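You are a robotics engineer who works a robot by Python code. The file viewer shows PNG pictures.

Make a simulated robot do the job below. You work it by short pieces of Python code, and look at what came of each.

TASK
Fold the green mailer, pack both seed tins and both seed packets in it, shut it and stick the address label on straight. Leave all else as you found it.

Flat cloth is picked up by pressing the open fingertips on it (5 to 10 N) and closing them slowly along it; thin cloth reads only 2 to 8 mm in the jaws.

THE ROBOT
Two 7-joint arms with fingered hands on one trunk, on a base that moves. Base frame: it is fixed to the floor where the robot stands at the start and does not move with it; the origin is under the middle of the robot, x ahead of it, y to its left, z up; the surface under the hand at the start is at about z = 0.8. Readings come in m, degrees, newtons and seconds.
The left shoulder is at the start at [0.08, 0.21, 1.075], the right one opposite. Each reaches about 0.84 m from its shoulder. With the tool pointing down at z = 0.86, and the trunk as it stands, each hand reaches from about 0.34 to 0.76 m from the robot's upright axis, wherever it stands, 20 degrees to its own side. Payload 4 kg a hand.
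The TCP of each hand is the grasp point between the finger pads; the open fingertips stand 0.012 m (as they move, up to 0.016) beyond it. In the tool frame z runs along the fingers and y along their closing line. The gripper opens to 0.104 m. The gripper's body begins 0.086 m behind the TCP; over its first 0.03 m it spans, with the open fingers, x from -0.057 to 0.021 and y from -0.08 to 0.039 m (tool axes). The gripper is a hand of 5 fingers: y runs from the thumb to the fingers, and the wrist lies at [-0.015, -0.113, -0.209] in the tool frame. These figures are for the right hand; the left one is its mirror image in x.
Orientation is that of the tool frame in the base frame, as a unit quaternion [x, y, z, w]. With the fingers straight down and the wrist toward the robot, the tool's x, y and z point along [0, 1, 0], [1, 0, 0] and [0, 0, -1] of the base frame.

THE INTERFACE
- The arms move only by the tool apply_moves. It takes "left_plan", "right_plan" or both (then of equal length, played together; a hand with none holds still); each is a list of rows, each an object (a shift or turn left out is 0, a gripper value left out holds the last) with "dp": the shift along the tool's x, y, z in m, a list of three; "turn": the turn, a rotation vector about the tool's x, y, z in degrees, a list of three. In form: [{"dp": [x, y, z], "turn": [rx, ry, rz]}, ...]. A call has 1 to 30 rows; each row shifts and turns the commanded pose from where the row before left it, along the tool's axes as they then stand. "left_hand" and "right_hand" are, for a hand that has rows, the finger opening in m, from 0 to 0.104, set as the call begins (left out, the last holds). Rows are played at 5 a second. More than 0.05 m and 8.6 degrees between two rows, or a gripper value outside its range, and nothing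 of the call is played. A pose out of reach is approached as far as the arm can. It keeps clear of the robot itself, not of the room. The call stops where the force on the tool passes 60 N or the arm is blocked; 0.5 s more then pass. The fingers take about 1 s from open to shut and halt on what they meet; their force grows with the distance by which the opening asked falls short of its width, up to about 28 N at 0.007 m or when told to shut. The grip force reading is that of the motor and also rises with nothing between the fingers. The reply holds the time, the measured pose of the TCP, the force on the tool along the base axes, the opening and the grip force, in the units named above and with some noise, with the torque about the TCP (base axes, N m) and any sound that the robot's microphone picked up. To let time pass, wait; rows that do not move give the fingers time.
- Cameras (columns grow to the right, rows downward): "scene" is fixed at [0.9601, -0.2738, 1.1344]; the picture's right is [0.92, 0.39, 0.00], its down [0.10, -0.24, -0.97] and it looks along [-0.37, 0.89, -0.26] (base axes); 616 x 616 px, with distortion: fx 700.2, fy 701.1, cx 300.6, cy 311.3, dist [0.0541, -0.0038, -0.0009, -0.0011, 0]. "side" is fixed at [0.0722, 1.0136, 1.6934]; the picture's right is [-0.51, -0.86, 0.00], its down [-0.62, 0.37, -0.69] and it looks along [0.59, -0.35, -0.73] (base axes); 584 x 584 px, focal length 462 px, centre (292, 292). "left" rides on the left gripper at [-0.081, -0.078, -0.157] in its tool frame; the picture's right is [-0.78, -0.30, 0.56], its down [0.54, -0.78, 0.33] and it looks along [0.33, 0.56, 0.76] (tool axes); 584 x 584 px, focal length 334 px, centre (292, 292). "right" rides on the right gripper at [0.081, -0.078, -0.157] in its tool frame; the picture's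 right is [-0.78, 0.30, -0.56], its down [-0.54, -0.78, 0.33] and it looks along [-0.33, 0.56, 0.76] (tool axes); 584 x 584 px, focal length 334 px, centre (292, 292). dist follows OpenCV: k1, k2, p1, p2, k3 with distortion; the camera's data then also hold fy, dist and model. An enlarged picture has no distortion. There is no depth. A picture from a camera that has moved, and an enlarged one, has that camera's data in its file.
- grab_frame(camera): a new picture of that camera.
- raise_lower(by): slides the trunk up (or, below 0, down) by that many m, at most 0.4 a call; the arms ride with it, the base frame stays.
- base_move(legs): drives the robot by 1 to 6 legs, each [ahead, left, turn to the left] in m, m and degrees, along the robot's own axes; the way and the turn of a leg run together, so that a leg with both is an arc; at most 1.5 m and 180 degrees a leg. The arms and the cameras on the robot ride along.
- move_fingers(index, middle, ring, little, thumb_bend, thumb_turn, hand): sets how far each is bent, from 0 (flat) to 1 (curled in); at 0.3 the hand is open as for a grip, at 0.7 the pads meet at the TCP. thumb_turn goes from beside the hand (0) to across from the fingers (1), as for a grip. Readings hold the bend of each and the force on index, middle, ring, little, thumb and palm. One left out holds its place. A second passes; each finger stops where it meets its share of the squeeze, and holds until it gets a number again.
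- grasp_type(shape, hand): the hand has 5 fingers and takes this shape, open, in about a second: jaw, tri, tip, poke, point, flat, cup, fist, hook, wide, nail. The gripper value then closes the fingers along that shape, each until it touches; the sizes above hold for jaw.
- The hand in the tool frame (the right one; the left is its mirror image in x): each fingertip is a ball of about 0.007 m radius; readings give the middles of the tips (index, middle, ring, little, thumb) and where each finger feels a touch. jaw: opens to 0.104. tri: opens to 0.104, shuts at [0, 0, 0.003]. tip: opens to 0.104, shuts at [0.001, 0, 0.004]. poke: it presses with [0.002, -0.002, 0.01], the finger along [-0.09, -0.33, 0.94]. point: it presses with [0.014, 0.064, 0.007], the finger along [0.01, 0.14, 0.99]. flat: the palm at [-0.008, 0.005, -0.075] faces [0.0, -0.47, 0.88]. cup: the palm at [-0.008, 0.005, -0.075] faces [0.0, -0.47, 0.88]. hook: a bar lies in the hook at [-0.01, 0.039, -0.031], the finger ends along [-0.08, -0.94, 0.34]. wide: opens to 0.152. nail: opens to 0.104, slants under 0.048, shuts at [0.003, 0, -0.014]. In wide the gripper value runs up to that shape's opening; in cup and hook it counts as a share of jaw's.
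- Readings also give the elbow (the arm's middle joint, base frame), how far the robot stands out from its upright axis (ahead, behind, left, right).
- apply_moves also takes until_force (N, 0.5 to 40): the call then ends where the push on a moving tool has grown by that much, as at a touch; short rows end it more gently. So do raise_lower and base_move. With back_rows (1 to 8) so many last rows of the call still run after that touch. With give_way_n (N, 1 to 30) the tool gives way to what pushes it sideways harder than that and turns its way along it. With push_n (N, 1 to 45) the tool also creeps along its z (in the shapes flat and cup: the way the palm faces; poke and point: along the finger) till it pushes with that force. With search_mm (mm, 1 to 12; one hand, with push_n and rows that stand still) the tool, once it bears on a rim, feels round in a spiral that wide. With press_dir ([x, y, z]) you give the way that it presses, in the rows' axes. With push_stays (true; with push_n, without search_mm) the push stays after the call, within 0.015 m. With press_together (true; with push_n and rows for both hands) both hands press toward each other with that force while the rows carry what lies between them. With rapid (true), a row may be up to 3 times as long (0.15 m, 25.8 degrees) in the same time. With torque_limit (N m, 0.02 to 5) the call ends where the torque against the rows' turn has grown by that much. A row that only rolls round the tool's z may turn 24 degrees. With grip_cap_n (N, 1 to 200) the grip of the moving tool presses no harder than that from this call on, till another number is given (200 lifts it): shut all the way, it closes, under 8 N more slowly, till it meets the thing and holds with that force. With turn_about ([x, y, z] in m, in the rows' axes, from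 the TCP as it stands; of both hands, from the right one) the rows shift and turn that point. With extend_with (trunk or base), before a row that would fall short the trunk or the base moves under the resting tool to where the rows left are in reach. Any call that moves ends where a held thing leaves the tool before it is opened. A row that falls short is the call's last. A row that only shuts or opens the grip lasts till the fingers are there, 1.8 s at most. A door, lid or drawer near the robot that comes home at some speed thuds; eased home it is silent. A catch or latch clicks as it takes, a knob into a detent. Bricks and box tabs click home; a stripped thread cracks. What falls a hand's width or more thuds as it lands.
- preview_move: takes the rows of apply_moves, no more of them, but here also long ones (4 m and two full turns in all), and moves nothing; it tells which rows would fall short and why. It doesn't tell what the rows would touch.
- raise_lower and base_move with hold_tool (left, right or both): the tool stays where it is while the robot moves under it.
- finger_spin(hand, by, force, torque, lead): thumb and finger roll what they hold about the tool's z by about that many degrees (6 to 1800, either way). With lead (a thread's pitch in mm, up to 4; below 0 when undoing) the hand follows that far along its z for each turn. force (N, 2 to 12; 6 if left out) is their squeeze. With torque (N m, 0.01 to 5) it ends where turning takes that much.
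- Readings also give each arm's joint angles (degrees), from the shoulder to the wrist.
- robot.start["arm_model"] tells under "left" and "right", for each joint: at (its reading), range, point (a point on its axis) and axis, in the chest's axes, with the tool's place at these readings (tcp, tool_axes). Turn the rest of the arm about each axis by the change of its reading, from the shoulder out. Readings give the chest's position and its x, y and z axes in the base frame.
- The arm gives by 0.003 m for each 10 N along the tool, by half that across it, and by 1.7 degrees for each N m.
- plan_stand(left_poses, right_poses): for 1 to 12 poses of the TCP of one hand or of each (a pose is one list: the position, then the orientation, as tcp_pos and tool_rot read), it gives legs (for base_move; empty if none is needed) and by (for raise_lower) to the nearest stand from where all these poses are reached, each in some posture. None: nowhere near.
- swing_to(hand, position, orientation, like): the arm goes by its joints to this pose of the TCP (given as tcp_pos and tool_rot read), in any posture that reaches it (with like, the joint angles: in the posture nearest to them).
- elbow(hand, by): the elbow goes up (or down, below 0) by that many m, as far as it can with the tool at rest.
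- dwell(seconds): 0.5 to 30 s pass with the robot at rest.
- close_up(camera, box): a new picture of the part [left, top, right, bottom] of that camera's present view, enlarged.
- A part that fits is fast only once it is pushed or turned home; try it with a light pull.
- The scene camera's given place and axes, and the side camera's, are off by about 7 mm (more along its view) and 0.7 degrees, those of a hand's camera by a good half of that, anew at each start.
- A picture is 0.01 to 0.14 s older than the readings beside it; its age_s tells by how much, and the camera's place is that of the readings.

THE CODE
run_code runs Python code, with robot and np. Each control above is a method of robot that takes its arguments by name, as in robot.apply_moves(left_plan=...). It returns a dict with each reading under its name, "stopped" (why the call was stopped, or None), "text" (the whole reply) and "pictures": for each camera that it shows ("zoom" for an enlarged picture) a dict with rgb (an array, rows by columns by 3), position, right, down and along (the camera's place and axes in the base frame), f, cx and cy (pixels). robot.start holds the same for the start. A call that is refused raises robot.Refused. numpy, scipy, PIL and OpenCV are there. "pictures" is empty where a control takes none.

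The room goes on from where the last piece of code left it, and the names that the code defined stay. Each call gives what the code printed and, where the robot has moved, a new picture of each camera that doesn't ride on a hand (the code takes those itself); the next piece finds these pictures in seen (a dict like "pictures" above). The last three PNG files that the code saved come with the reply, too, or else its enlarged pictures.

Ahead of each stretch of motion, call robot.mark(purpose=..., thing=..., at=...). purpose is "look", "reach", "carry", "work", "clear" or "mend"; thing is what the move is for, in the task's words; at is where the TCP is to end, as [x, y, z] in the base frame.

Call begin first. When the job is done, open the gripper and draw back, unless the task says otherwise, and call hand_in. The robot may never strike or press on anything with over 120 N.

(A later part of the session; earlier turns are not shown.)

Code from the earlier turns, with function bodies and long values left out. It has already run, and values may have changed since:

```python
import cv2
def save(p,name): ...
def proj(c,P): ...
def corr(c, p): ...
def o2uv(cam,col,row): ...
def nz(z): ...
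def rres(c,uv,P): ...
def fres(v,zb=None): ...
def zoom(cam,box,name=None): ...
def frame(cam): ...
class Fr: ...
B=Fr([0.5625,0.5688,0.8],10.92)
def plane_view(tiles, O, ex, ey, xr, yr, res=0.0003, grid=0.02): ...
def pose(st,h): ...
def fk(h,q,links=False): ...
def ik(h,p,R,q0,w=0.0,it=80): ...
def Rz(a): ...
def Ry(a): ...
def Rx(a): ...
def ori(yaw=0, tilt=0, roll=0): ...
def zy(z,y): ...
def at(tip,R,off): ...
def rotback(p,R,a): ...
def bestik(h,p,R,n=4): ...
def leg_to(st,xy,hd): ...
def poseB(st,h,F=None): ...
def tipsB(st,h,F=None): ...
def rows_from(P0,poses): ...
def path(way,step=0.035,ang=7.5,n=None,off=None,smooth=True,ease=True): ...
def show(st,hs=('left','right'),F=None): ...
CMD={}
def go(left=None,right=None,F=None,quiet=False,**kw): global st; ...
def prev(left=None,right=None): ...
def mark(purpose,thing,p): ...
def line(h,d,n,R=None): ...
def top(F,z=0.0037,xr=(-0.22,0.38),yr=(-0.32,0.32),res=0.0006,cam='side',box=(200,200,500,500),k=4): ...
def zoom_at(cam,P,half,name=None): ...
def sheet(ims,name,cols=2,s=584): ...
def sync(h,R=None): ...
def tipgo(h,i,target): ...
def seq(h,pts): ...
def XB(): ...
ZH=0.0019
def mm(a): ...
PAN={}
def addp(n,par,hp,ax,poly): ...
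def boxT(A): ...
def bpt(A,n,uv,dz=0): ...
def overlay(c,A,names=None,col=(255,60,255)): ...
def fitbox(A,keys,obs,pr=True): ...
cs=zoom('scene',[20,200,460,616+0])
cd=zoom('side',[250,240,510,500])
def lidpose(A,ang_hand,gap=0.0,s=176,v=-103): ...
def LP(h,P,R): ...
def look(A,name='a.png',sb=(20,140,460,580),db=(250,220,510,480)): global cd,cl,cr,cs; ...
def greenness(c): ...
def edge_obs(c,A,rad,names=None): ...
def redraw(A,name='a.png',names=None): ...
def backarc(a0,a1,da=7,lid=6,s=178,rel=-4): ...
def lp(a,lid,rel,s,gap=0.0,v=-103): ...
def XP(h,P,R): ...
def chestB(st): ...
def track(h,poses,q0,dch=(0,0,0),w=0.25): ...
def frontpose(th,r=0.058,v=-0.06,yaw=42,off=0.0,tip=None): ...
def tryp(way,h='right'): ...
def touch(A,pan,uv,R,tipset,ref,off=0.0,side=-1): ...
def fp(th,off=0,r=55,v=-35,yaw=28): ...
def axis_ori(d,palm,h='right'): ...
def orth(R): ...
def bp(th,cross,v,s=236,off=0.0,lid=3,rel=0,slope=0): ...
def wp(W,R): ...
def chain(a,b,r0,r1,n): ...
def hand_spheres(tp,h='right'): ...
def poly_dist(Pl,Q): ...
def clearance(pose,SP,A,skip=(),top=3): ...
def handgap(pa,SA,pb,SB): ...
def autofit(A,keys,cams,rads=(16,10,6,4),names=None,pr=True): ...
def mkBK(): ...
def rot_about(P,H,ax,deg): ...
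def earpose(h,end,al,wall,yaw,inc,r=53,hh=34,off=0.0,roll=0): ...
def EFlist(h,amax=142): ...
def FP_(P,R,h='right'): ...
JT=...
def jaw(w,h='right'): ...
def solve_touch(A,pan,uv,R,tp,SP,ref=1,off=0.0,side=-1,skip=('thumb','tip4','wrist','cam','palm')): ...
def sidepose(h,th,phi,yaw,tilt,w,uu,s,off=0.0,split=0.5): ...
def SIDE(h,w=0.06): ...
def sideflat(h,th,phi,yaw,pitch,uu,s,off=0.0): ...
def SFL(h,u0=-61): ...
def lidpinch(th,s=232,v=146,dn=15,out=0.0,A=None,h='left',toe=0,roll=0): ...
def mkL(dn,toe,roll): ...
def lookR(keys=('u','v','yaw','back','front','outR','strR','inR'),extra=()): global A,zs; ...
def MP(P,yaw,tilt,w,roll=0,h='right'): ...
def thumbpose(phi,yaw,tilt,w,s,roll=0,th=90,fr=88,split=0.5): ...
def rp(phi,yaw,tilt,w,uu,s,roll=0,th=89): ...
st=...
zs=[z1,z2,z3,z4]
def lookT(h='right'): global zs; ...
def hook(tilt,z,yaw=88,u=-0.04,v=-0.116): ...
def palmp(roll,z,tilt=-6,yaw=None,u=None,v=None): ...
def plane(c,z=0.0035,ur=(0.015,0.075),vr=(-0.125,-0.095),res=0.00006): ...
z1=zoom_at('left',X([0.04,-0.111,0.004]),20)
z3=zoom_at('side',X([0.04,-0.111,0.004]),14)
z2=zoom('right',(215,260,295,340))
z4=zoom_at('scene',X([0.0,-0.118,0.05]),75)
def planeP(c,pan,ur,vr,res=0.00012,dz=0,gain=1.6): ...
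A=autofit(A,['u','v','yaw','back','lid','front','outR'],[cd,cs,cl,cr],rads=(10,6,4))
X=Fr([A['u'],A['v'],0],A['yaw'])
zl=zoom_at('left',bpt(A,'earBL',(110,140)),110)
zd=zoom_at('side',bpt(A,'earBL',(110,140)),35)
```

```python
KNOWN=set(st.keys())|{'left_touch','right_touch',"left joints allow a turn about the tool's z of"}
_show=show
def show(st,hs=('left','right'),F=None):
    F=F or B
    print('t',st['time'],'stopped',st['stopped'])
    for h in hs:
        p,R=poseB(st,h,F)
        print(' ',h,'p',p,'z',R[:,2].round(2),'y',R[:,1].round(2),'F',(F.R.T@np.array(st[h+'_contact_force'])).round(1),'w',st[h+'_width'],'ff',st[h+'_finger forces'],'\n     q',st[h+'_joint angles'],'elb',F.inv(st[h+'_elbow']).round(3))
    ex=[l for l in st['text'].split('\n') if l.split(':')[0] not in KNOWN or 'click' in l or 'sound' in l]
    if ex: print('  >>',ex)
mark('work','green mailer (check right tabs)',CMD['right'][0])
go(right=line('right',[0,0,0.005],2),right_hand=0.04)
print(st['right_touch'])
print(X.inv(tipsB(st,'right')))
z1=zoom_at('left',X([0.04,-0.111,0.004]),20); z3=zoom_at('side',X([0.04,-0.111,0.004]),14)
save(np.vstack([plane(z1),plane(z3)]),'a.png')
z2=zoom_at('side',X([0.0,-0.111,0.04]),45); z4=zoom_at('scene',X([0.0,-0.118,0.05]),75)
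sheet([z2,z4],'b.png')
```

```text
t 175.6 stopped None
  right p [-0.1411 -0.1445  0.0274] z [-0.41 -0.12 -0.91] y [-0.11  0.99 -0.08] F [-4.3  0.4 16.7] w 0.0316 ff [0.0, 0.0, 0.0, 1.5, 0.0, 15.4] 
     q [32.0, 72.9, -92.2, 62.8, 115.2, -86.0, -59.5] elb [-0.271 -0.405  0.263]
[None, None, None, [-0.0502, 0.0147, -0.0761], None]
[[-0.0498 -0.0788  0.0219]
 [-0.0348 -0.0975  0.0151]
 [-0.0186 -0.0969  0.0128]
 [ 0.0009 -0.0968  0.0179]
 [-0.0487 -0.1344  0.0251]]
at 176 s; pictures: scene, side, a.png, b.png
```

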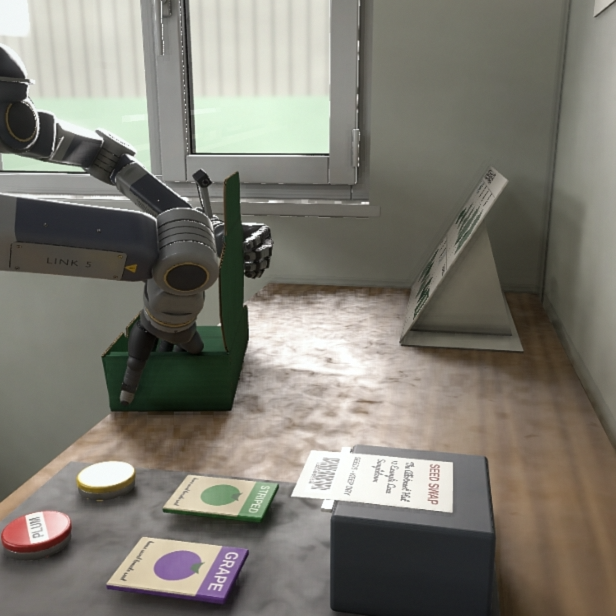

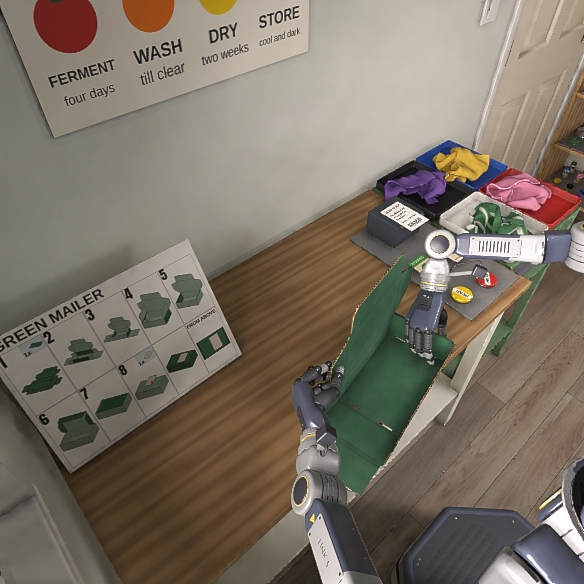

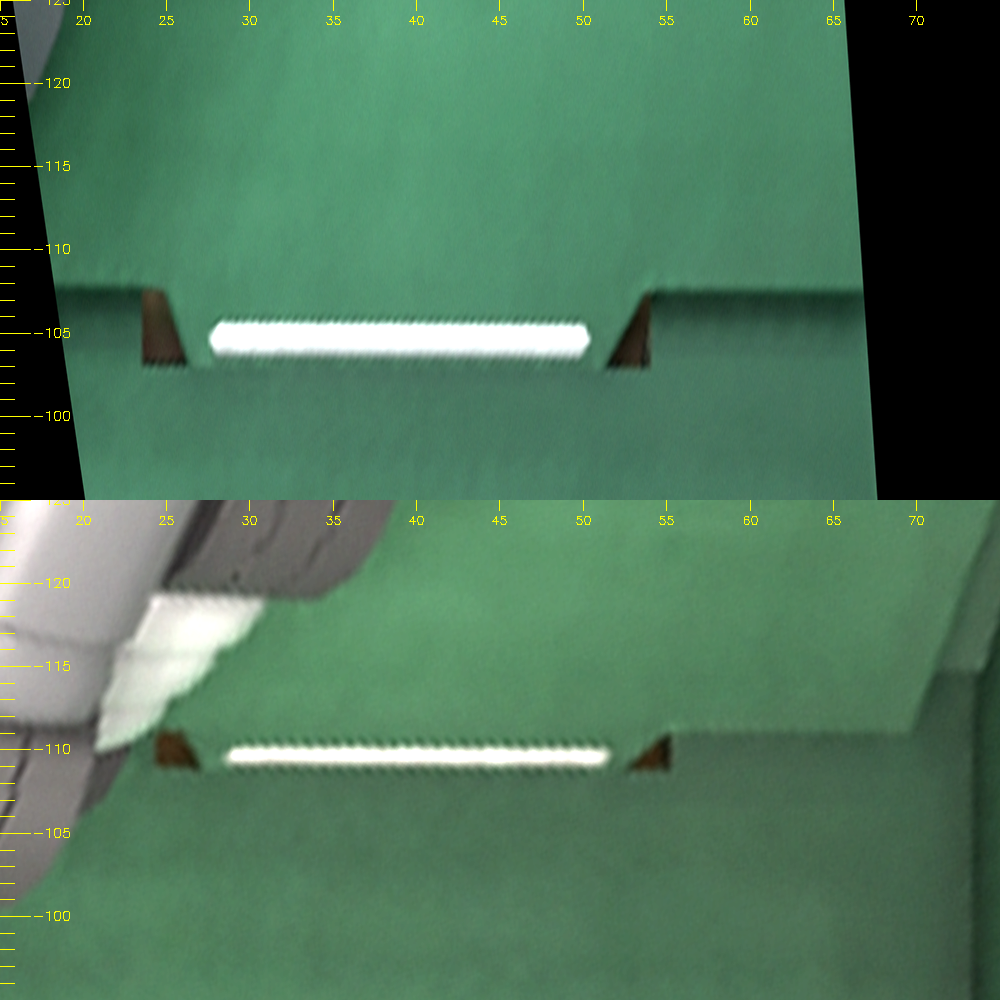

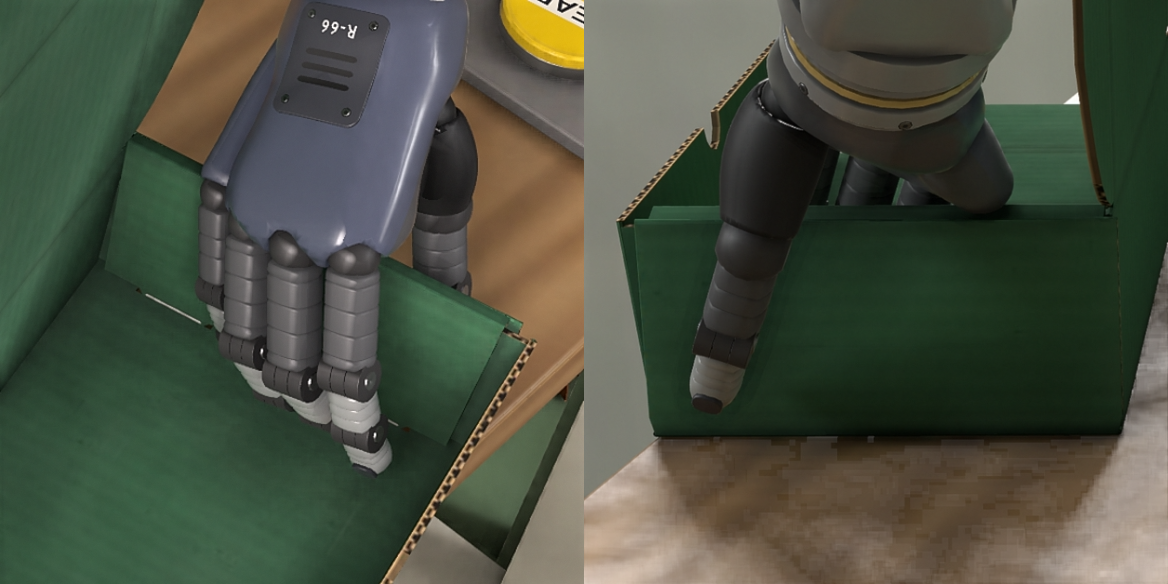

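```python
mark('work','green mailer (right tabs)',CMD['right'][0])
go(left=line('left',X.R@[0.010,0,0],5),right=line('right',[0,0,-0.002],5),right_hand=0.0,grip_cap_n=9)
print(st['right_touch'])
def lookS():
    global z1,z3
    z1=zoom_at('left',X([0.04,-0.111,0.004]),24); z3=zoom_at('side',X([0.04,-0.111,0.004]),14)
    save(np.vstack([plane(z1),plane(z3)]),'a.png')
    z2=zoom_at('side',X([0.07,-0.113,0.072]),14); z4=zoom_at('scene',X([0.07,-0.118,0.072]),16)
    sheet([z2,z4,zoom_at('left',X([0.07,-0.113,0.072]),20),zoom_at('scene',X([-0.075,-0.118,0.072]),16)],'b.png')
lookS()
```

```text
t 177.9 stopped None
  left p [-0.0699  0.1445  0.1592] z [ 0.18 -0.98 -0.08] y [0.98 0.18 0.03] F [-1.  -0.1 -0.3] w 0.0 ff [4.9, 3.6, 1.5, 0.1, 10.2, 0.0] 
     q [76.2, 75.4, -118.5, 94.8, 34.6, 28.0, 118.1] elb [-0.455  0.467  0.286]
  right p [-0.1418 -0.1437  0.0264] z [-0.41 -0.12 -0.9 ] y [-0.11  0.99 -0.08] F [-1.5  0.5 18. ] w 0.0072 ff [0.7, 0.0, 0.0, 0.5, 0.7, 17.1] 
     q [31.6, 72.8, -92.1, 62.2, 115.1, -86.1, -59.6] elb [-0.267 -0.404  0.264]
  >> ['heard: click, click']
[[0.0045, 0.0092, 0.0051], None, None, [-0.0496, 0.0143, -0.0749], [0.0009, 0.0009, 0.0046]]
at 178 s; pictures: scene, side, a.png, b.png
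```

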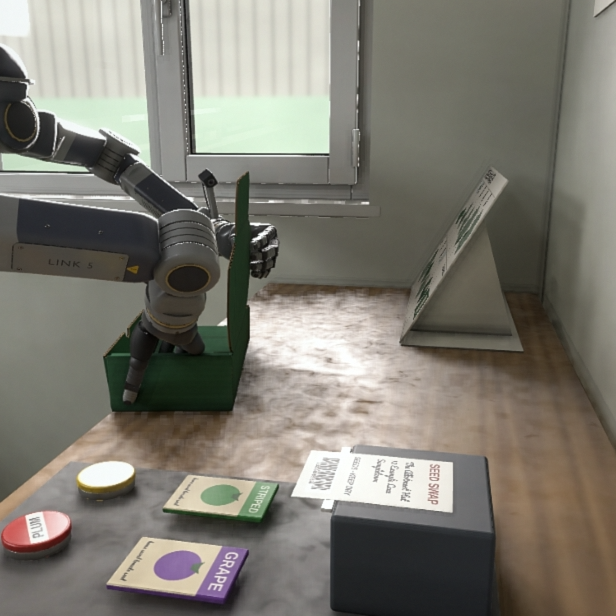

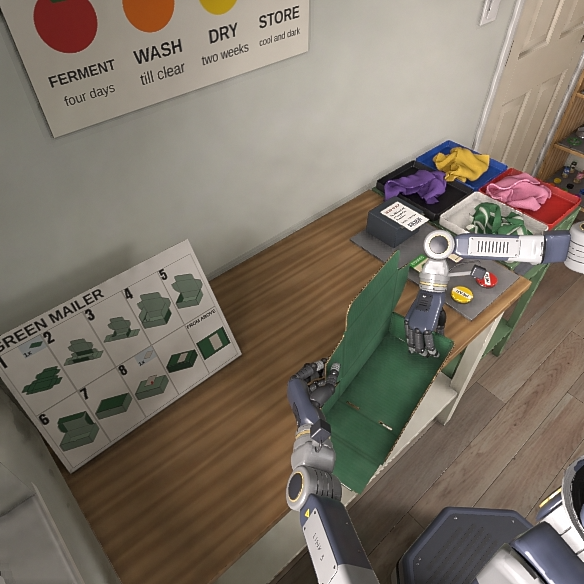

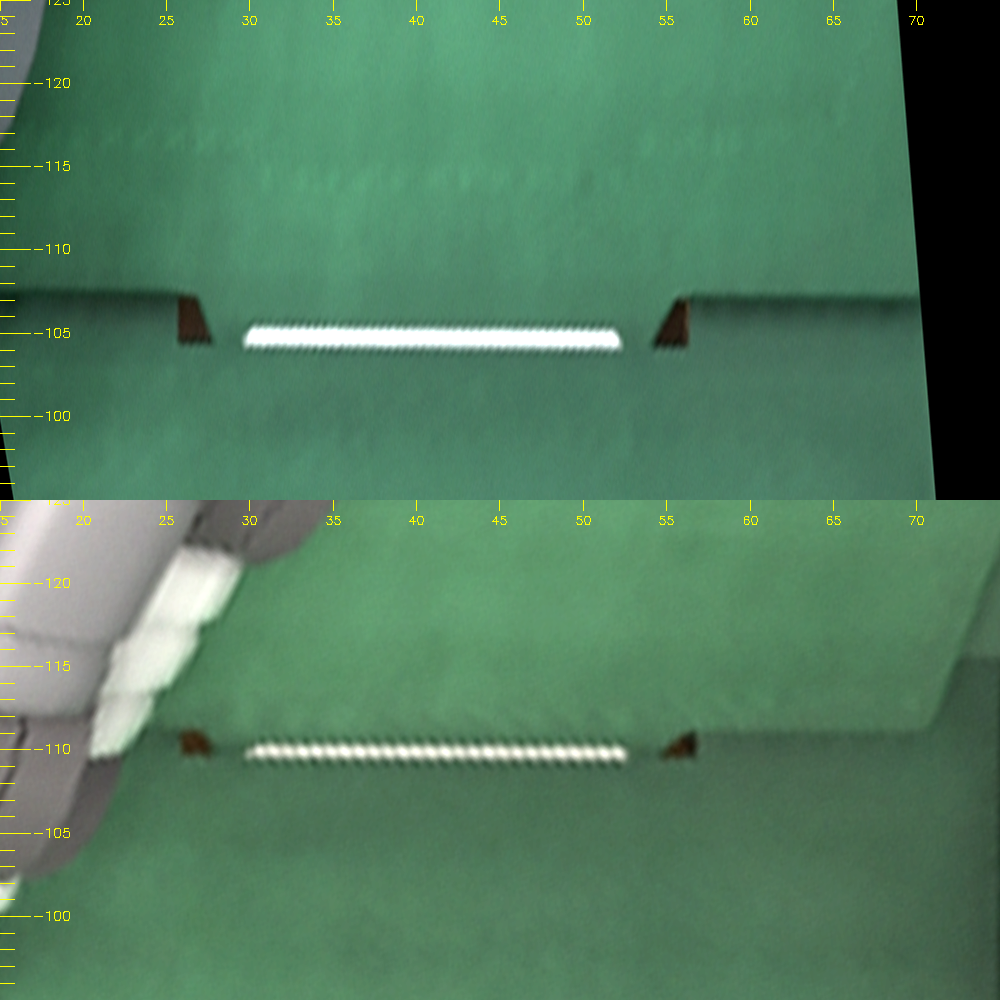

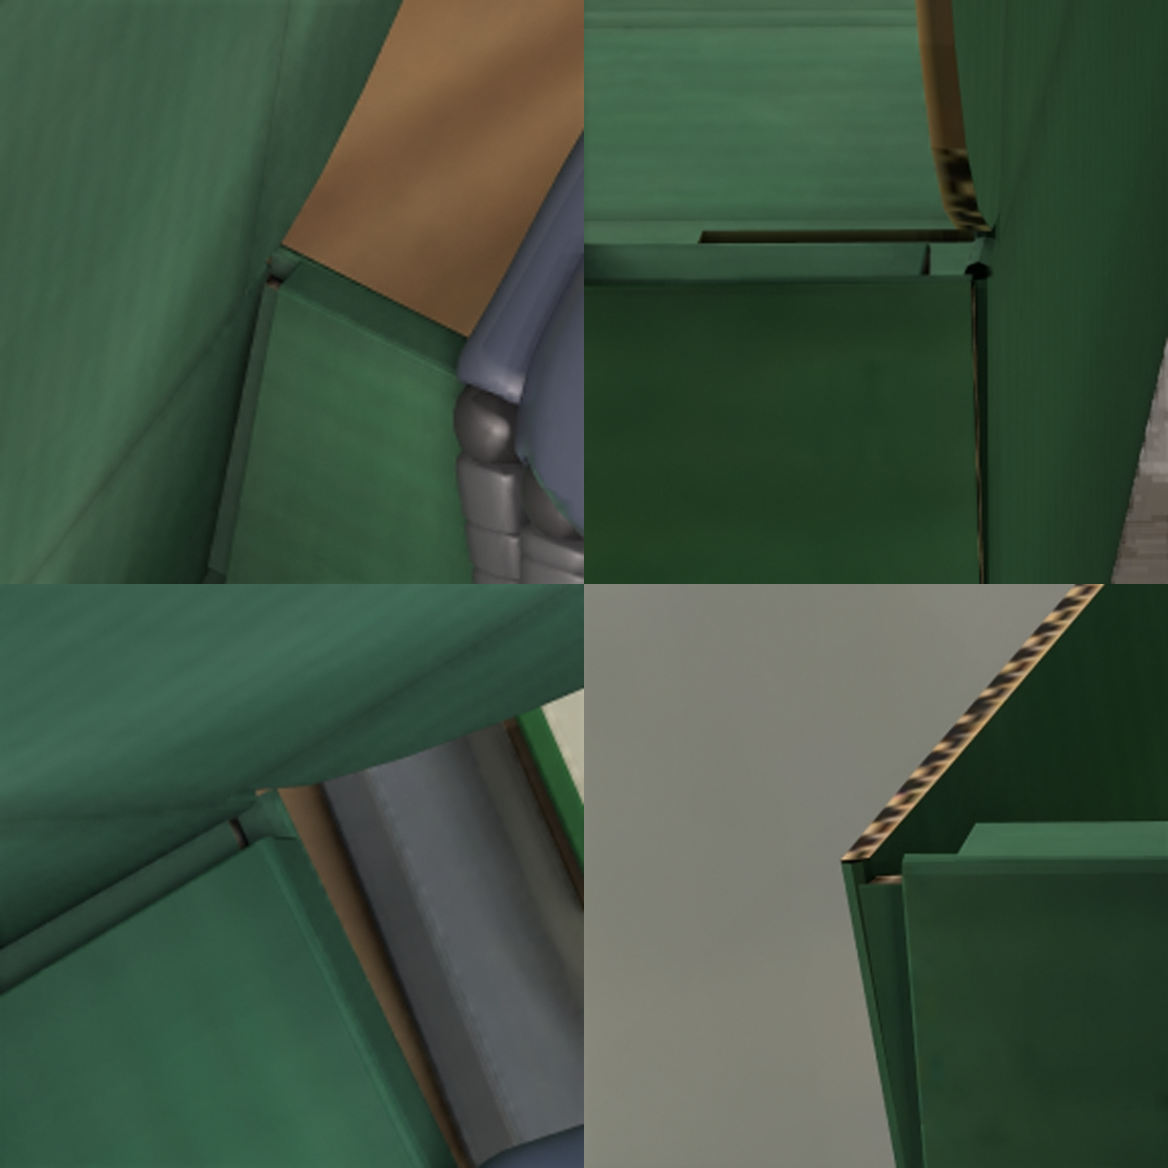

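```python
mark('clear','green mailer (lid)',CMD['left'][0])
st=robot.grasp_type(shape='wide',hand='left'); show(st)
WT=np.array(st['left_fingertips']); print(WT)
A.update(back=86,strR=80,inR=100,outR=90,earFR=90,earBR=90)
look(None,'a.png',(0,180,360,540),(280,230,500,450))
A=autofit(A,['u','v','yaw','back','lid','front','dustL'],[cd,cs,cl,cr],rads=(10,6,4))
redraw(A)
X=Fr([A['u'],A['v'],0],A['yaw'])
print(sorted(JT))
```

```text
t 178.8 stopped None
  left p [-0.0696  0.1443  0.1588] z [ 0.18 -0.98 -0.08] y [0.98 0.17 0.03] F [-0.1  0.4 -0.3] w 0.1473 ff [0.1, 0.0, 0.0, 0.0, 0.0, 0.1] 
     q [76.1, 75.4, -118.6, 94.8, 34.6, 28.0, 118.2] elb [-0.455  0.467  0.286]
  right p [-0.1417 -0.144   0.0262] z [-0.41 -0.12 -0.91] y [-0.11  0.99 -0.08] F [-1.9  0.2 17.1] w 0.0072 ff [4.5, 1.5, 0.1, 0.6, 7.7, 18.7] 
     q [31.6, 72.8, -92.2, 62.3, 115.1, -86.1, -59.6] elb [-0.268 -0.407  0.262]
[[-0.0059  0.0789 -0.0112]
 [ 0.0113  0.0822 -0.0119]
 [ 0.0298  0.0808 -0.0145]
 [ 0.0482  0.0733 -0.0318]
 [-0.0003 -0.0819 -0.0111]]
fit u=-0.1159(0.3) v=-0.0166(0.4) yaw=12.3(0.1) back=91.1(0.3) lid=-3.1(0.4) front=82.9(0.3) dustL=-0.8(0.4) n 327 med 0.65
[0.0, 0.05, 0.104]
at 179 s; pictures: scene, side, a.png
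```

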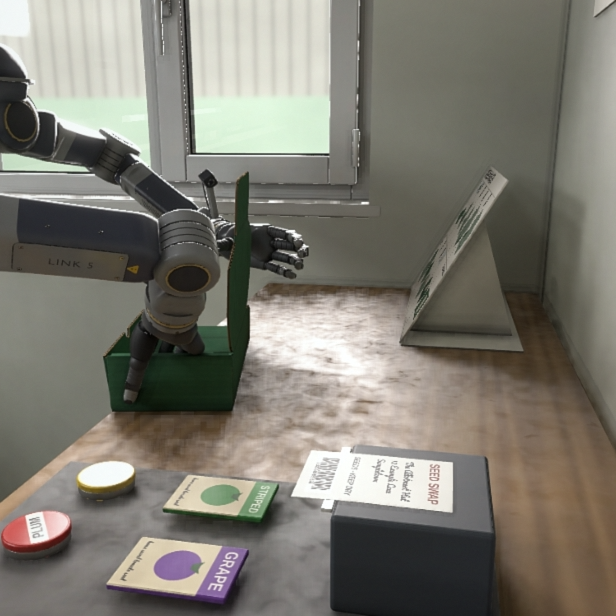

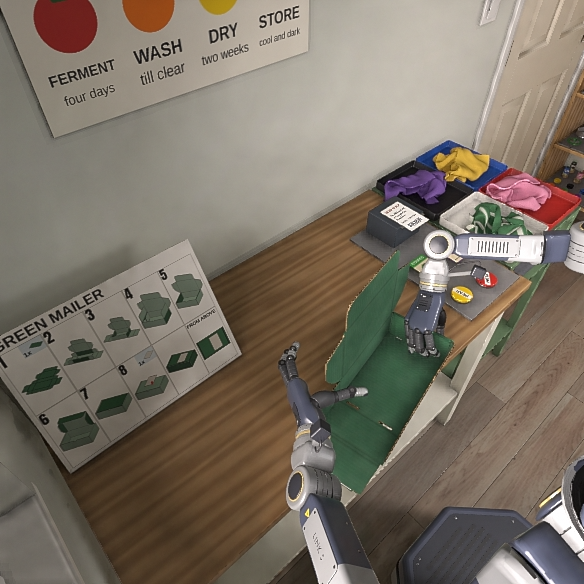

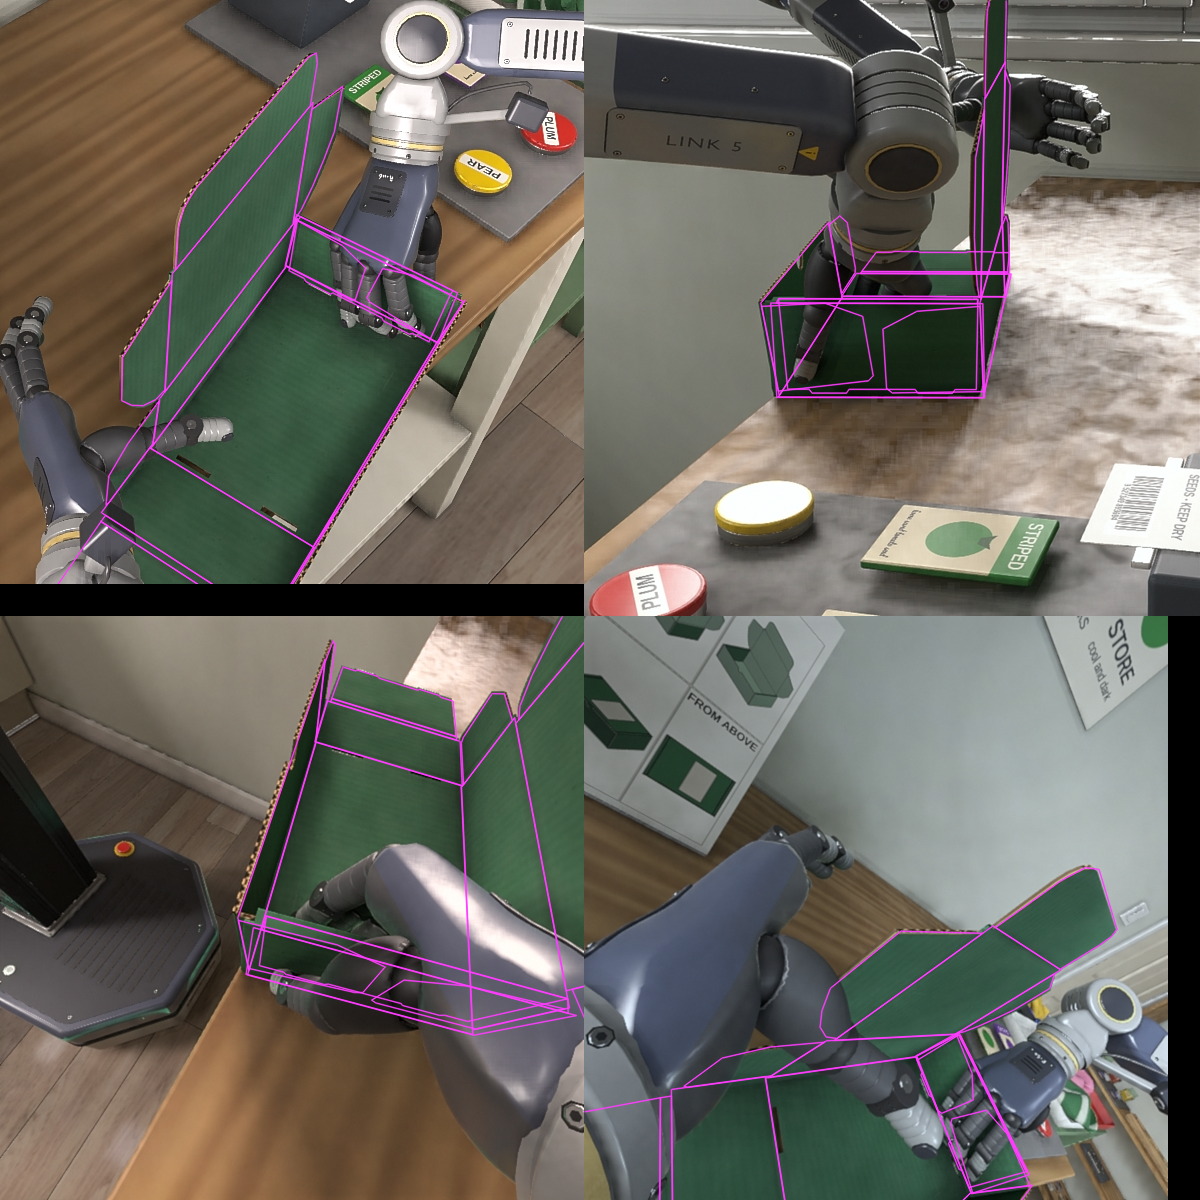

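```python
A.update(lid=0,back=88,u=-0.119,front=84.5,dustL=0)
A=autofit(A,['u','v','yaw','back','front'],[cd,cs,cl],rads=(6,4,3))
X=Fr([A['u'],A['v'],0],A['yaw'])
JT[0.152]=WT*[-1,1,1]*[1,1.02,1]
def earneed(pose,SP,A,pan,a0=0,m=0.0):
    S,lab=SP; P=S[:,:3]@pose[1].T+pose[0]
    for a in np.arange(a0,178,1.0):
        Rn,t=boxT(dict(A,**{pan:a}))[pan]; d=poly_dist((P-t)@Rn,PAN[pan][3])-S[:,3]
        if d.min()>m: return a,lab[int(d.argmin())]
    return 999,None
def EP(u,v,z,inc=35,yaw=0,h='left'):
    sg=1 if h=='left' else -1
    R=X.R@Rz(-sg*yaw)@zy([0,-sg*np.cos(np.radians(inc)),-np.sin(np.radians(inc))],[1,0,0]); return (X([u,sg*v,z]),R)
SW=hand_spheres(jaw(0.152,'left'),'left')
E1=[EP(0.040,0.185,0.115,inc=15,yaw=0),EP(0.024,0.186,0.065,inc=28,yaw=8),EP(0.010,0.176,0.044,inc=35,yaw=11),EP(-0.012,0.172,0.042,inc=35,yaw=10),EP(-0.014,0.152,0.042,inc=35,yaw=1),EP(-0.006,0.135,0.042,inc=35,yaw=0)]
pl=path([CMD['left']]+E1,step=0.02)
aB=aF=0
for p in pl:
    aB,lB=earneed(p,SW,A,'earBL',aB); aF,lF=earneed(p,SW,A,'earFL',aF)
    print(X.inv(p[0]+jaw(0.152,'left')[[0,4]]@p[1].T).round(3).tolist(),aB,lB,aF,lF,clearance(p,SW,dict(A,earBL=aB,earFL=aF),top=4))
tr=track('left',pl,st['left_joint angles'])
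for q,e,m,el in tr[::3]+tr[-1:]: print(q.round(0),round(e,4),round(m),el.round(3))
print(tryp(pl,'left'))
```

```text
fit u=-0.1198(0.3) v=-0.0166(0.4) yaw=12.3(0.1) back=88.0(0.1) front=86.0(0.6) n 229 med 0.6
[[0.156, 0.163, 0.163], [-0.008, 0.169, 0.154]] 0.0 palm 0.0 tip4 ['prox0-dustL 54', 'palm-earBL 71', 'tip0-lid 85', 'tip0-tuck 100']
[[0.143, 0.176, 0.153], [-0.021, 0.181, 0.145]] 0.0 dist3 0.0 tip4 ['dist0-dustL 53', 'dist3-earBL 73', 'tip0-lid 86', 'tip4-earFL 91']
[[0.133, 0.187, 0.142], [-0.031, 0.19, 0.135]] 0.0 tip3 0.0 tip4 ['tip0-dustL 47', 'tip3-earBL 64', 'tip4-earFL 79', 'tip3-table 86']
[[0.124, 0.193, 0.129], [-0.04, 0.195, 0.123]] 0.0 tip3 0.0 tip4 ['tip0-dustL 42', 'tip3-earBL 57', 'tip4-earFL 68', 'tip3-table 75']
[[0.117, 0.192, 0.115], [-0.047, 0.199, 0.11]] 0.0 tip2 0.0 tip4 ['tip0-dustL 40', 'tip2-earBL 48', 'tip4-earFL 55', 'tip3-table 63']
[[0.112, 0.188, 0.098], [-0.051, 0.203, 0.092]] 0.0 tip2 0.0 tip4 ['tip2-earBL 37', 'tip0-dustL 40', 'tip4-earFL 41', 'tip3-table 49']
[[0.107, 0.183, 0.081], [-0.056, 0.206, 0.075]] 0.0 tip1 0.0 tip4 ['tip4-earFL 29', 'tip1-earBL 29', 'tip3-table 34', 'tip0-dustL 43']
[[0.099, 0.176, 0.064], [-0.062, 0.205, 0.059]] 0.0 tip0 0.0 tip4 ['tip0-earBL 15', 'tip4-earFL 18', 'tip3-table 22', 'dist3-inL 33']
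[[0.088, 0.166, 0.055], [-0.073, 0.2, 0.05]] 0.0 dist0 0.0 tip4 ['dist0-earBL 1', 'tip4-earFL 8', 'tip3-table 15', 'tip3-inL 21']
[[0.069, 0.164, 0.053], [-0.092, 0.196, 0.049]] 19.0 tip0 0.0 tip4 ['tip0-earBL 0', 'tip4-earFL 11', 'tip3-inL 11', 'tip3-table 14']
[[0.067, 0.159, 0.053], [-0.096, 0.173, 0.049]] 23.0 dist0 0.0 thumb ['dist0-earBL 0', 'thumb-earFL 3', 'tip3-inL 11', 'tip3-table 14']
[[0.07, 0.148, 0.053], [-0.094, 0.152, 0.049]] 27.0 tip0 4.0 thumb ['tip0-earBL 0', 'thumb-earFL 1', 'tip3-strL 11', 'tip3-inL 11']
[[0.074, 0.141, 0.053], [-0.09, 0.144, 0.049]] 27.0 tip0 11.0 thumb ['thumb-earFL 1', 'tip0-earBL 2', 'tip3-outL 11', 'tip3-strL 11']
[  77.   77. -121.   96.   36.   28.  117.] 0.0 26 [-0.462  0.471  0.296]
[  84.   80. -126.  101.   36.   26.  111.] 0.0 21 [-0.494  0.477  0.313]
[  80.   83. -130.   99.   25.   23.  113.] 0.0 17 [-0.472  0.476  0.329]
[  81.   83. -132.  105.   23.   14.  106.] 0.0 15 [-0.478  0.477  0.327]
[  89.   65. -126.  112.   33.   -9.   86.] 0.0 18 [-0.52   0.456  0.235]
[  89.   65. -126.  112.   33.   -9.   86.] 0.0 18 [-0.52   0.456  0.235]
every row is in reach
at 179 s; pictures: scene, side
```

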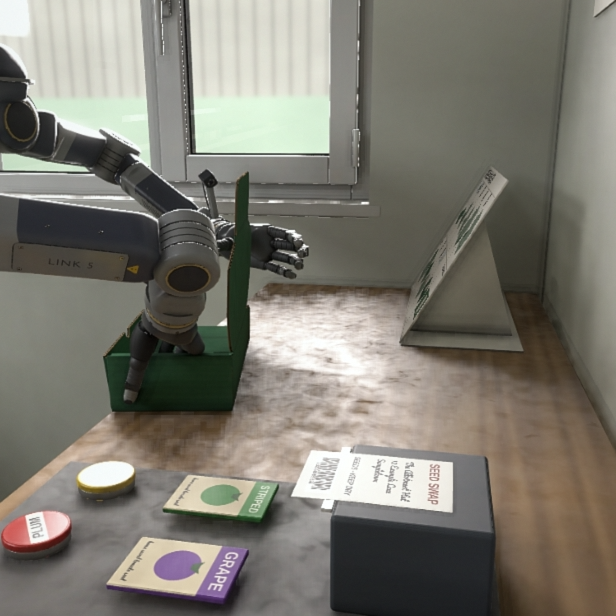

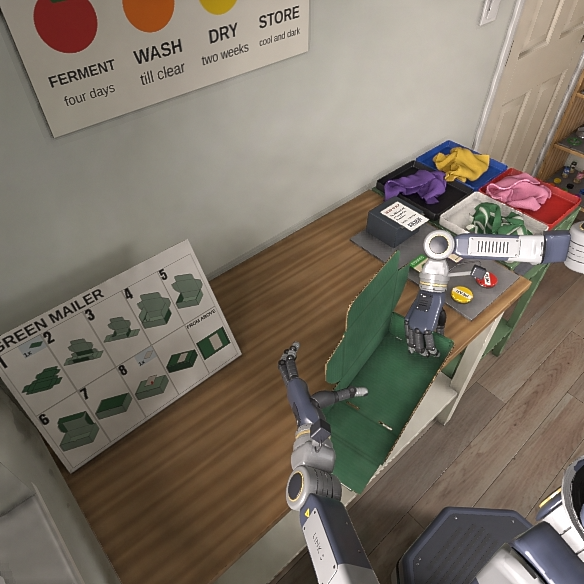

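```python
for w in (0.10,0.07,0.05,0.03):
    SPw=hand_spheres(jaw(w,'left'),'left')
    for u in (-0.006,):
        aB=20;aF=10
        if w<=0.07: aB=aF=70
        for v in (0.135,0.12,0.105,0.09,0.08,0.07,0.06):
            p=EP(u,v,0.042,inc=38)
            aB,lB=earneed(p,SPw,A,'earBL',min(aB,170)); aF,lF=earneed(p,SPw,A,'earFL',min(aF,170))
            print(w,u,v,aB,lB,aF,lF,clearance(p,SPw,dict(A,earBL=aB,earFL=aF),top=5)[2:])
```

```text
0.1 -0.006 0.135 79.0 tip0 59.0 tip4 ['tip3-outL 10', 'tip3-table 13', 'tip3-strL 14']
0.1 -0.006 0.12 113.0 tip0 116.0 tip4 ['tip4-front 5', 'tip3-outL 10', 'tip3-table 13']
0.1 -0.006 0.105 139.0 tip0 161.0 tip4 ['tip4-front 5', 'tip3-outL 10', 'tip2-base 11']
0.1 -0.006 0.09 154.0 tip0 171.0 tip4 ['tip4-front 5', 'tip3-outL 10', 'tip2-base 10']
0.1 -0.006 0.08 159.0 tip0 173.0 tip4 ['tip4-front 5', 'prox1-back 9', 'tip3-outL 10']
0.1 -0.006 0.07 163.0 tip0 175.0 tip4 ['tip4-front 5', 'prox1-back 8', 'tip3-base 10']
0.1 -0.006 0.06 165.0 tip0 176.0 tip4 ['tip4-front 5', 'prox2-back 8', 'tip3-base 10']
0.07 -0.006 0.135 84.0 tip0 73.0 tip4 ['tip3-outL 8', 'tip3-table 11', 'dist3-strL 14']
0.07 -0.006 0.12 105.0 tip0 102.0 tip4 ['tip3-outL 8', 'tip3-table 11', 'tip2-base 18']
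0.07 -0.006 0.105 124.0 tip0 130.0 tip4 ['tip3-outL 8', 'tip3-table 11', 'tip2-base 11']
0.07 -0.006 0.09 138.0 tip0 147.0 tip4 ['tip3-outL 8', 'tip2-base 10', 'tip3-table 11']
0.07 -0.006 0.08 145.0 tip0 154.0 tip4 ['tip3-outL 8', 'tip3-base 8', 'tip3-table 11']
0.07 -0.006 0.07 150.0 tip0 159.0 tip4 ['tip3-base 8', 'tip3-table 11', 'tip3-outL 11']
0.07 -0.006 0.06 154.0 tip0 162.0 tip4 ['tip3-base 8', 'tip3-table 11', 'prox2-back 11']
0.05 -0.006 0.135 85.0 tip0 77.0 tip4 ['tip3-outL 6', 'tip3-table 9', 'dist3-strL 14']
0.05 -0.006 0.12 102.0 tip0 100.0 tip4 ['tip3-outL 6', 'tip3-table 9', 'tip2-base 18']
0.05 -0.006 0.105 118.0 tip0 121.0 tip4 ['tip3-outL 6', 'tip3-table 9', 'tip2-base 11']
0.05 -0.006 0.09 131.0 tip0 137.0 tip4 ['tip3-outL 6', 'tip3-base 9', 'tip3-table 9']
0.05 -0.006 0.08 138.0 tip0 145.0 tip4 ['tip3-base 6', 'tip3-outL 6', 'tip3-table 9']
0.05 -0.006 0.07 143.0 tip0 150.0 tip4 ['tip3-base 6', 'tip3-table 9', 'tip3-outL 11']
0.05 -0.006 0.06 147.0 dist0 154.0 tip4 ['tip3-base 6', 'tip3-table 9', 'prox2-back 14']
0.03 -0.006 0.135 86.0 tip0 80.0 tip4 ['tip3-outL 6', 'tip3-table 9', 'dist3-strL 14']
0.03 -0.006 0.12 100.0 tip0 98.0 tip4 ['tip3-outL 6', 'tip3-table 9', 'tip2-base 18']
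0.03 -0.006 0.105 114.0 tip0 115.0 tip4 ['tip3-outL 6', 'tip3-table 9', 'tip2-base 11']
0.03 -0.006 0.09 126.0 tip0 129.0 tip4 ['tip3-outL 6', 'tip3-base 8', 'tip3-table 9']
0.03 -0.006 0.08 132.0 tip0 137.0 tip4 ['tip3-base 6', 'tip3-outL 6', 'tip3-table 9']
0.03 -0.006 0.07 137.0 dist0 143.0 tip4 ['tip3-base 6', 'tip3-table 9', 'dist3-outL 11']
0.03 -0.006 0.06 142.0 dist0 147.0 thumb ['tip3-base 6', 'tip3-table 9', 'dist3-outL 16']
at 179 s; pictures: none, as the robot has not moved
```

```python
E1=[EP(0.040,0.187,0.115,inc=15,yaw=0),EP(0.024,0.188,0.065,inc=28,yaw=9),EP(0.010,0.179,0.045,inc=35,yaw=12),EP(-0.013,0.175,0.044,inc=35,yaw=11),EP(-0.016,0.154,0.044,inc=35,yaw=2),EP(-0.006,0.137,0.044,inc=36,yaw=0)]
pl=path([CMD['left']]+E1,step=0.018)
if prev(left=pl):
    mark('work','green mailer (left ears)',EP(-0.003,0.072,0.044)[0])
    go(left=pl)
    print(X.inv(tipsB(st,'left')))
    A.update(earBL=27,earFL=10)
    look(A,'a.png',(0,180,360,540),(260,300,440,480))
```

```text
every row is in reach
t 182.9 stopped None
  left p [-0.1536  0.1157  0.0436] z [ 0.17 -0.79 -0.59] y [0.98 0.21 0.  ] F [-1.2  0.1  0.4] w 0.1518 ff [0.2, 0.1, 0.0, 0.0, 0.7, 0.0] 
     q [87.4, 67.7, -126.2, 113.5, 20.5, -8.9, 100.7] elb [-0.51   0.462  0.248]
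[[ 0.0775  0.1443  0.0559]
 [ 0.0782  0.1531  0.0429]
 [ 0.0785  0.1659  0.0322]
 [ 0.0732  0.1939  0.0288]
 [-0.0887  0.1484  0.0535]]
at 183 s; pictures: scene, side, a.png
```

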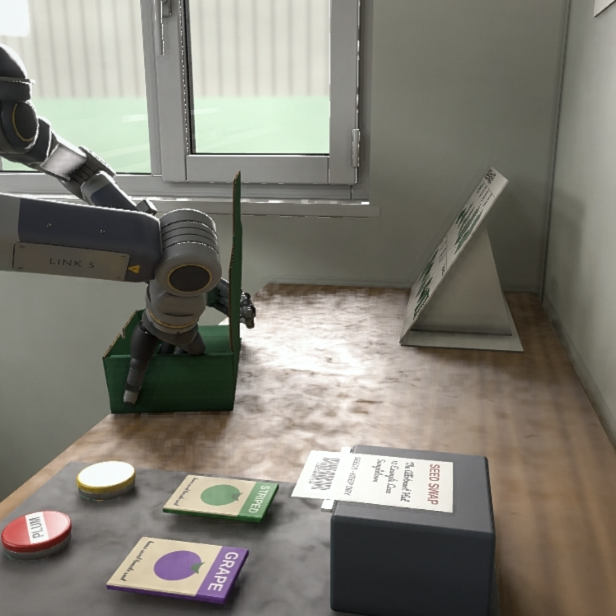

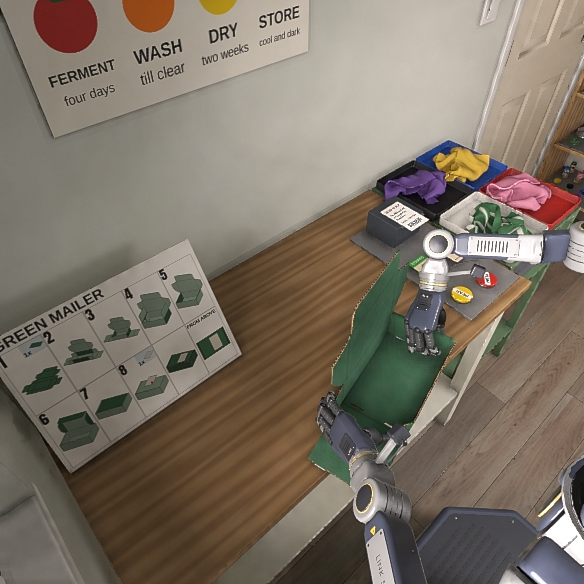

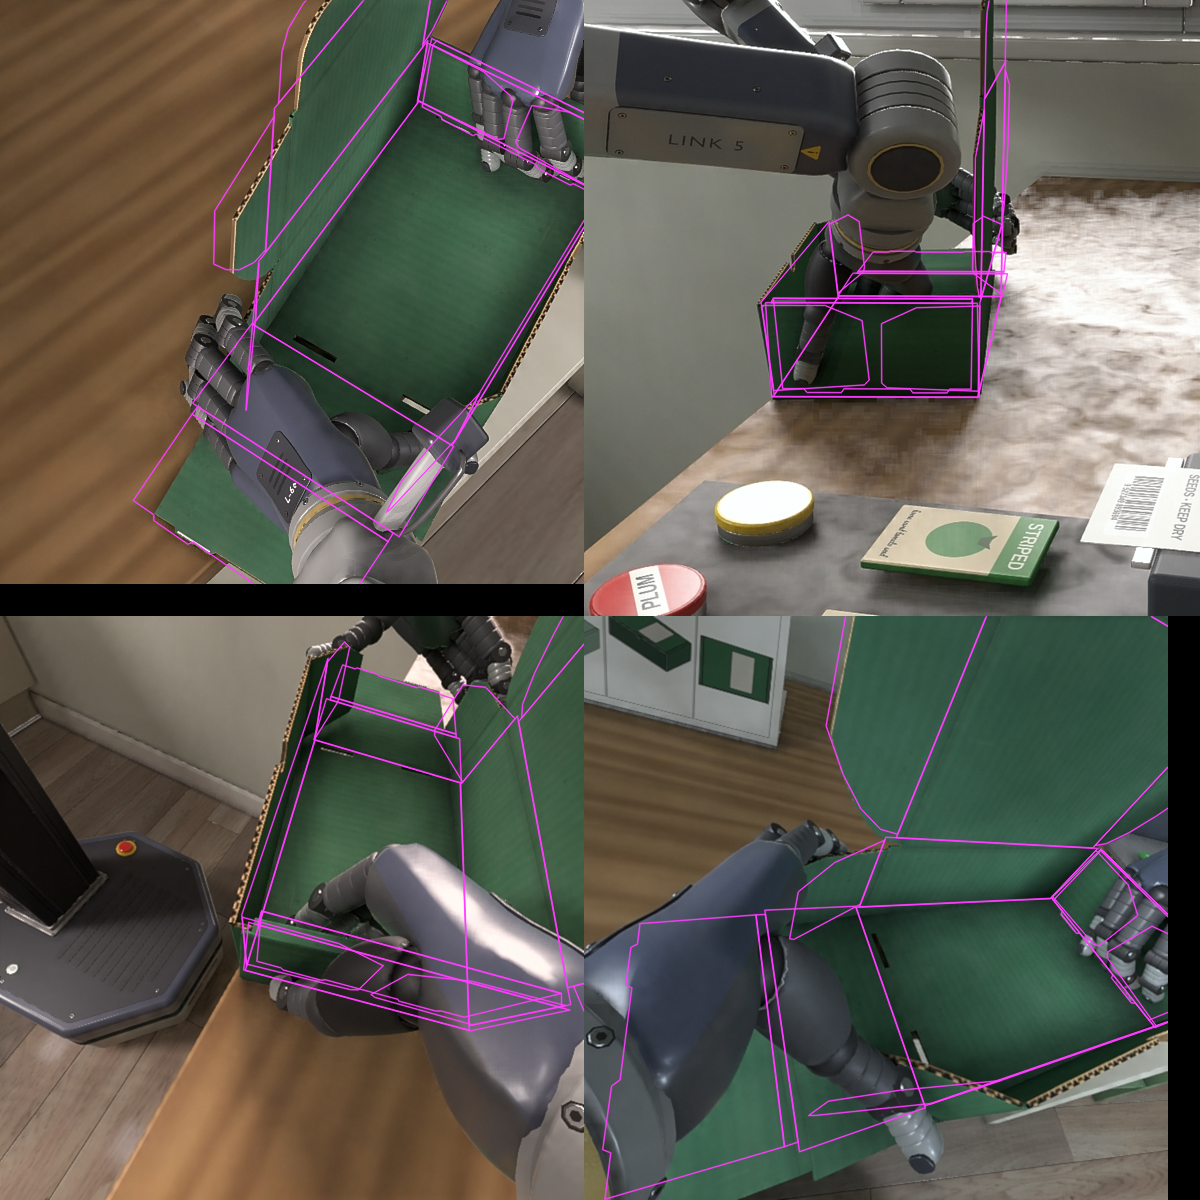

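```python
A.update(earFL=35,yaw=14.5,u=-0.124,front=83)
A=autofit(A,['u','v','yaw','back','front','earFL','earBL'],[cd,cs,cl],rads=(16,10,6,4))
X=Fr([A['u'],A['v'],0],A['yaw'])
redraw(A); show(st)
print(X.inv(tipsB(st,'left')))
```

```text
fit u=-0.1232(0.2) v=-0.0201(0.3) yaw=14.9(0.1) back=88.7(0.1) front=85.3(0.3) earFL=20.8(42.7) earBL=22.4(0.8) n 265 med 0.55
t 182.9 stopped None
  left p [-0.1536  0.1157  0.0436] z [ 0.17 -0.79 -0.59] y [0.98 0.21 0.  ] F [-1.2  0.1  0.4] w 0.1518 ff [0.2, 0.1, 0.0, 0.0, 0.7, 0.0] 
     q [87.4, 67.7, -126.2, 113.5, 20.5, -8.9, 100.7] elb [-0.51   0.462  0.248]
  right p [-0.1395 -0.1464  0.0256] z [-0.41 -0.13 -0.9 ] y [-0.11  0.99 -0.09] F [ 0.  -2.5 19. ] w 0.0063 ff [3.6, 0.5, 0.4, 0.7, 9.1, 17.1] 
     q [31.4, 73.0, -92.2, 61.8, 115.1, -86.5, -59.7] elb [-0.268 -0.405  0.265]
[[ 0.0882  0.1431  0.0559]
 [ 0.0894  0.1519  0.0429]
 [ 0.0903  0.1647  0.0322]
 [ 0.0862  0.1929  0.0288]
 [-0.0776  0.1549  0.0535]]
at 183 s; pictures: a.png
```

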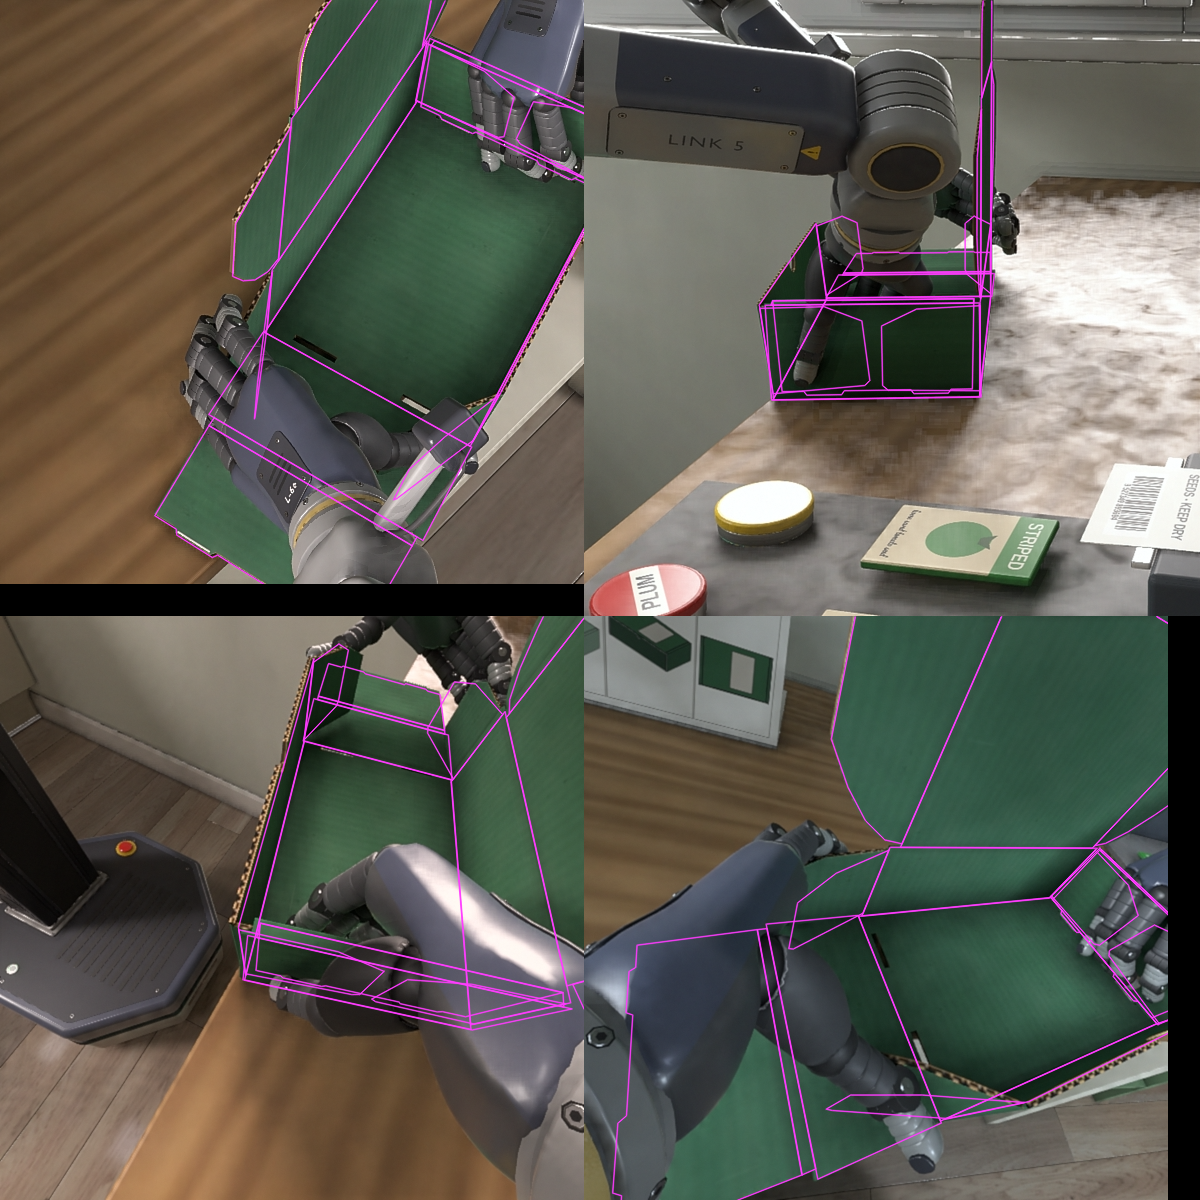

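```python
pl=path([CMD['left'],EP(0.001,0.128,0.045,inc=37,yaw=0),EP(-0.001,0.10,0.045,inc=38),EP(-0.002,0.071,0.045,inc=38)],n=10,ease=False)
if prev(left=pl):
    go(left=pl,left_hand=0.06,until_force=8)
    print(X.inv(tipsB(st,'left')), st['left_touch'])
    A.update(earBL=142,earFL=142)
    look(None,'a.png',(0,180,360,540),(260,300,440,480))
    A=autofit(A,['u','v','yaw','back','front','earFL','earBL'],[cd,cs,cl,cr],rads=(16,10,6,4))
    redraw(A)
```

```text
every row is in reach
t 184.7 stopped stopped in row 5 (left hand): the force on the tool changed by as much as was asked; the commanded pose now lies on the row's line, as far along as the tool got
  left p [-0.1507  0.0979  0.0448] z [ 0.21 -0.76 -0.61] y [0.96 0.27 0.  ] F [ 1.2  3.5 -0.7] w 0.1383 ff [1.5, 1.6, 0.0, 0.0, 1.0, 0.0] 
     q [89.3, 59.9, -124.8, 117.0, 16.4, -19.7, 99.0] elb [-0.52   0.445  0.211]
  >> ["stopped in row 5 (left hand): the force on the tool changed by as much as was asked; the commanded pose now lies on the row's line, as far along as the tool got"]
[[ 0.075   0.1233  0.0534]
 [ 0.0716  0.1303  0.038 ]
 [ 0.0698  0.1402  0.0256]
 [ 0.0647  0.1671  0.0246]
 [-0.0759  0.1303  0.0508]] [[-0.0084, 0.0685, -0.0035], [0.0098, 0.0636, 0.0001], None, None, [-0.002, -0.0569, -0.0213]]
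fit u=-0.1223(0.2) v=-0.0222(0.3) yaw=15.4(0.1) back=88.7(0.1) front=85.1(0.2) earFL=50.9(2.7) earBL=-237.6(1.8) n 314 med 0.68
dropped ['earFL', 'earBL']
fit u=-0.1223(0.2) v=-0.0221(0.4) yaw=15.4(0.1) back=88.8(0.1) front=85.1(0.2) n 308 med 0.69
at 185 s; pictures: scene, side, a.png
```

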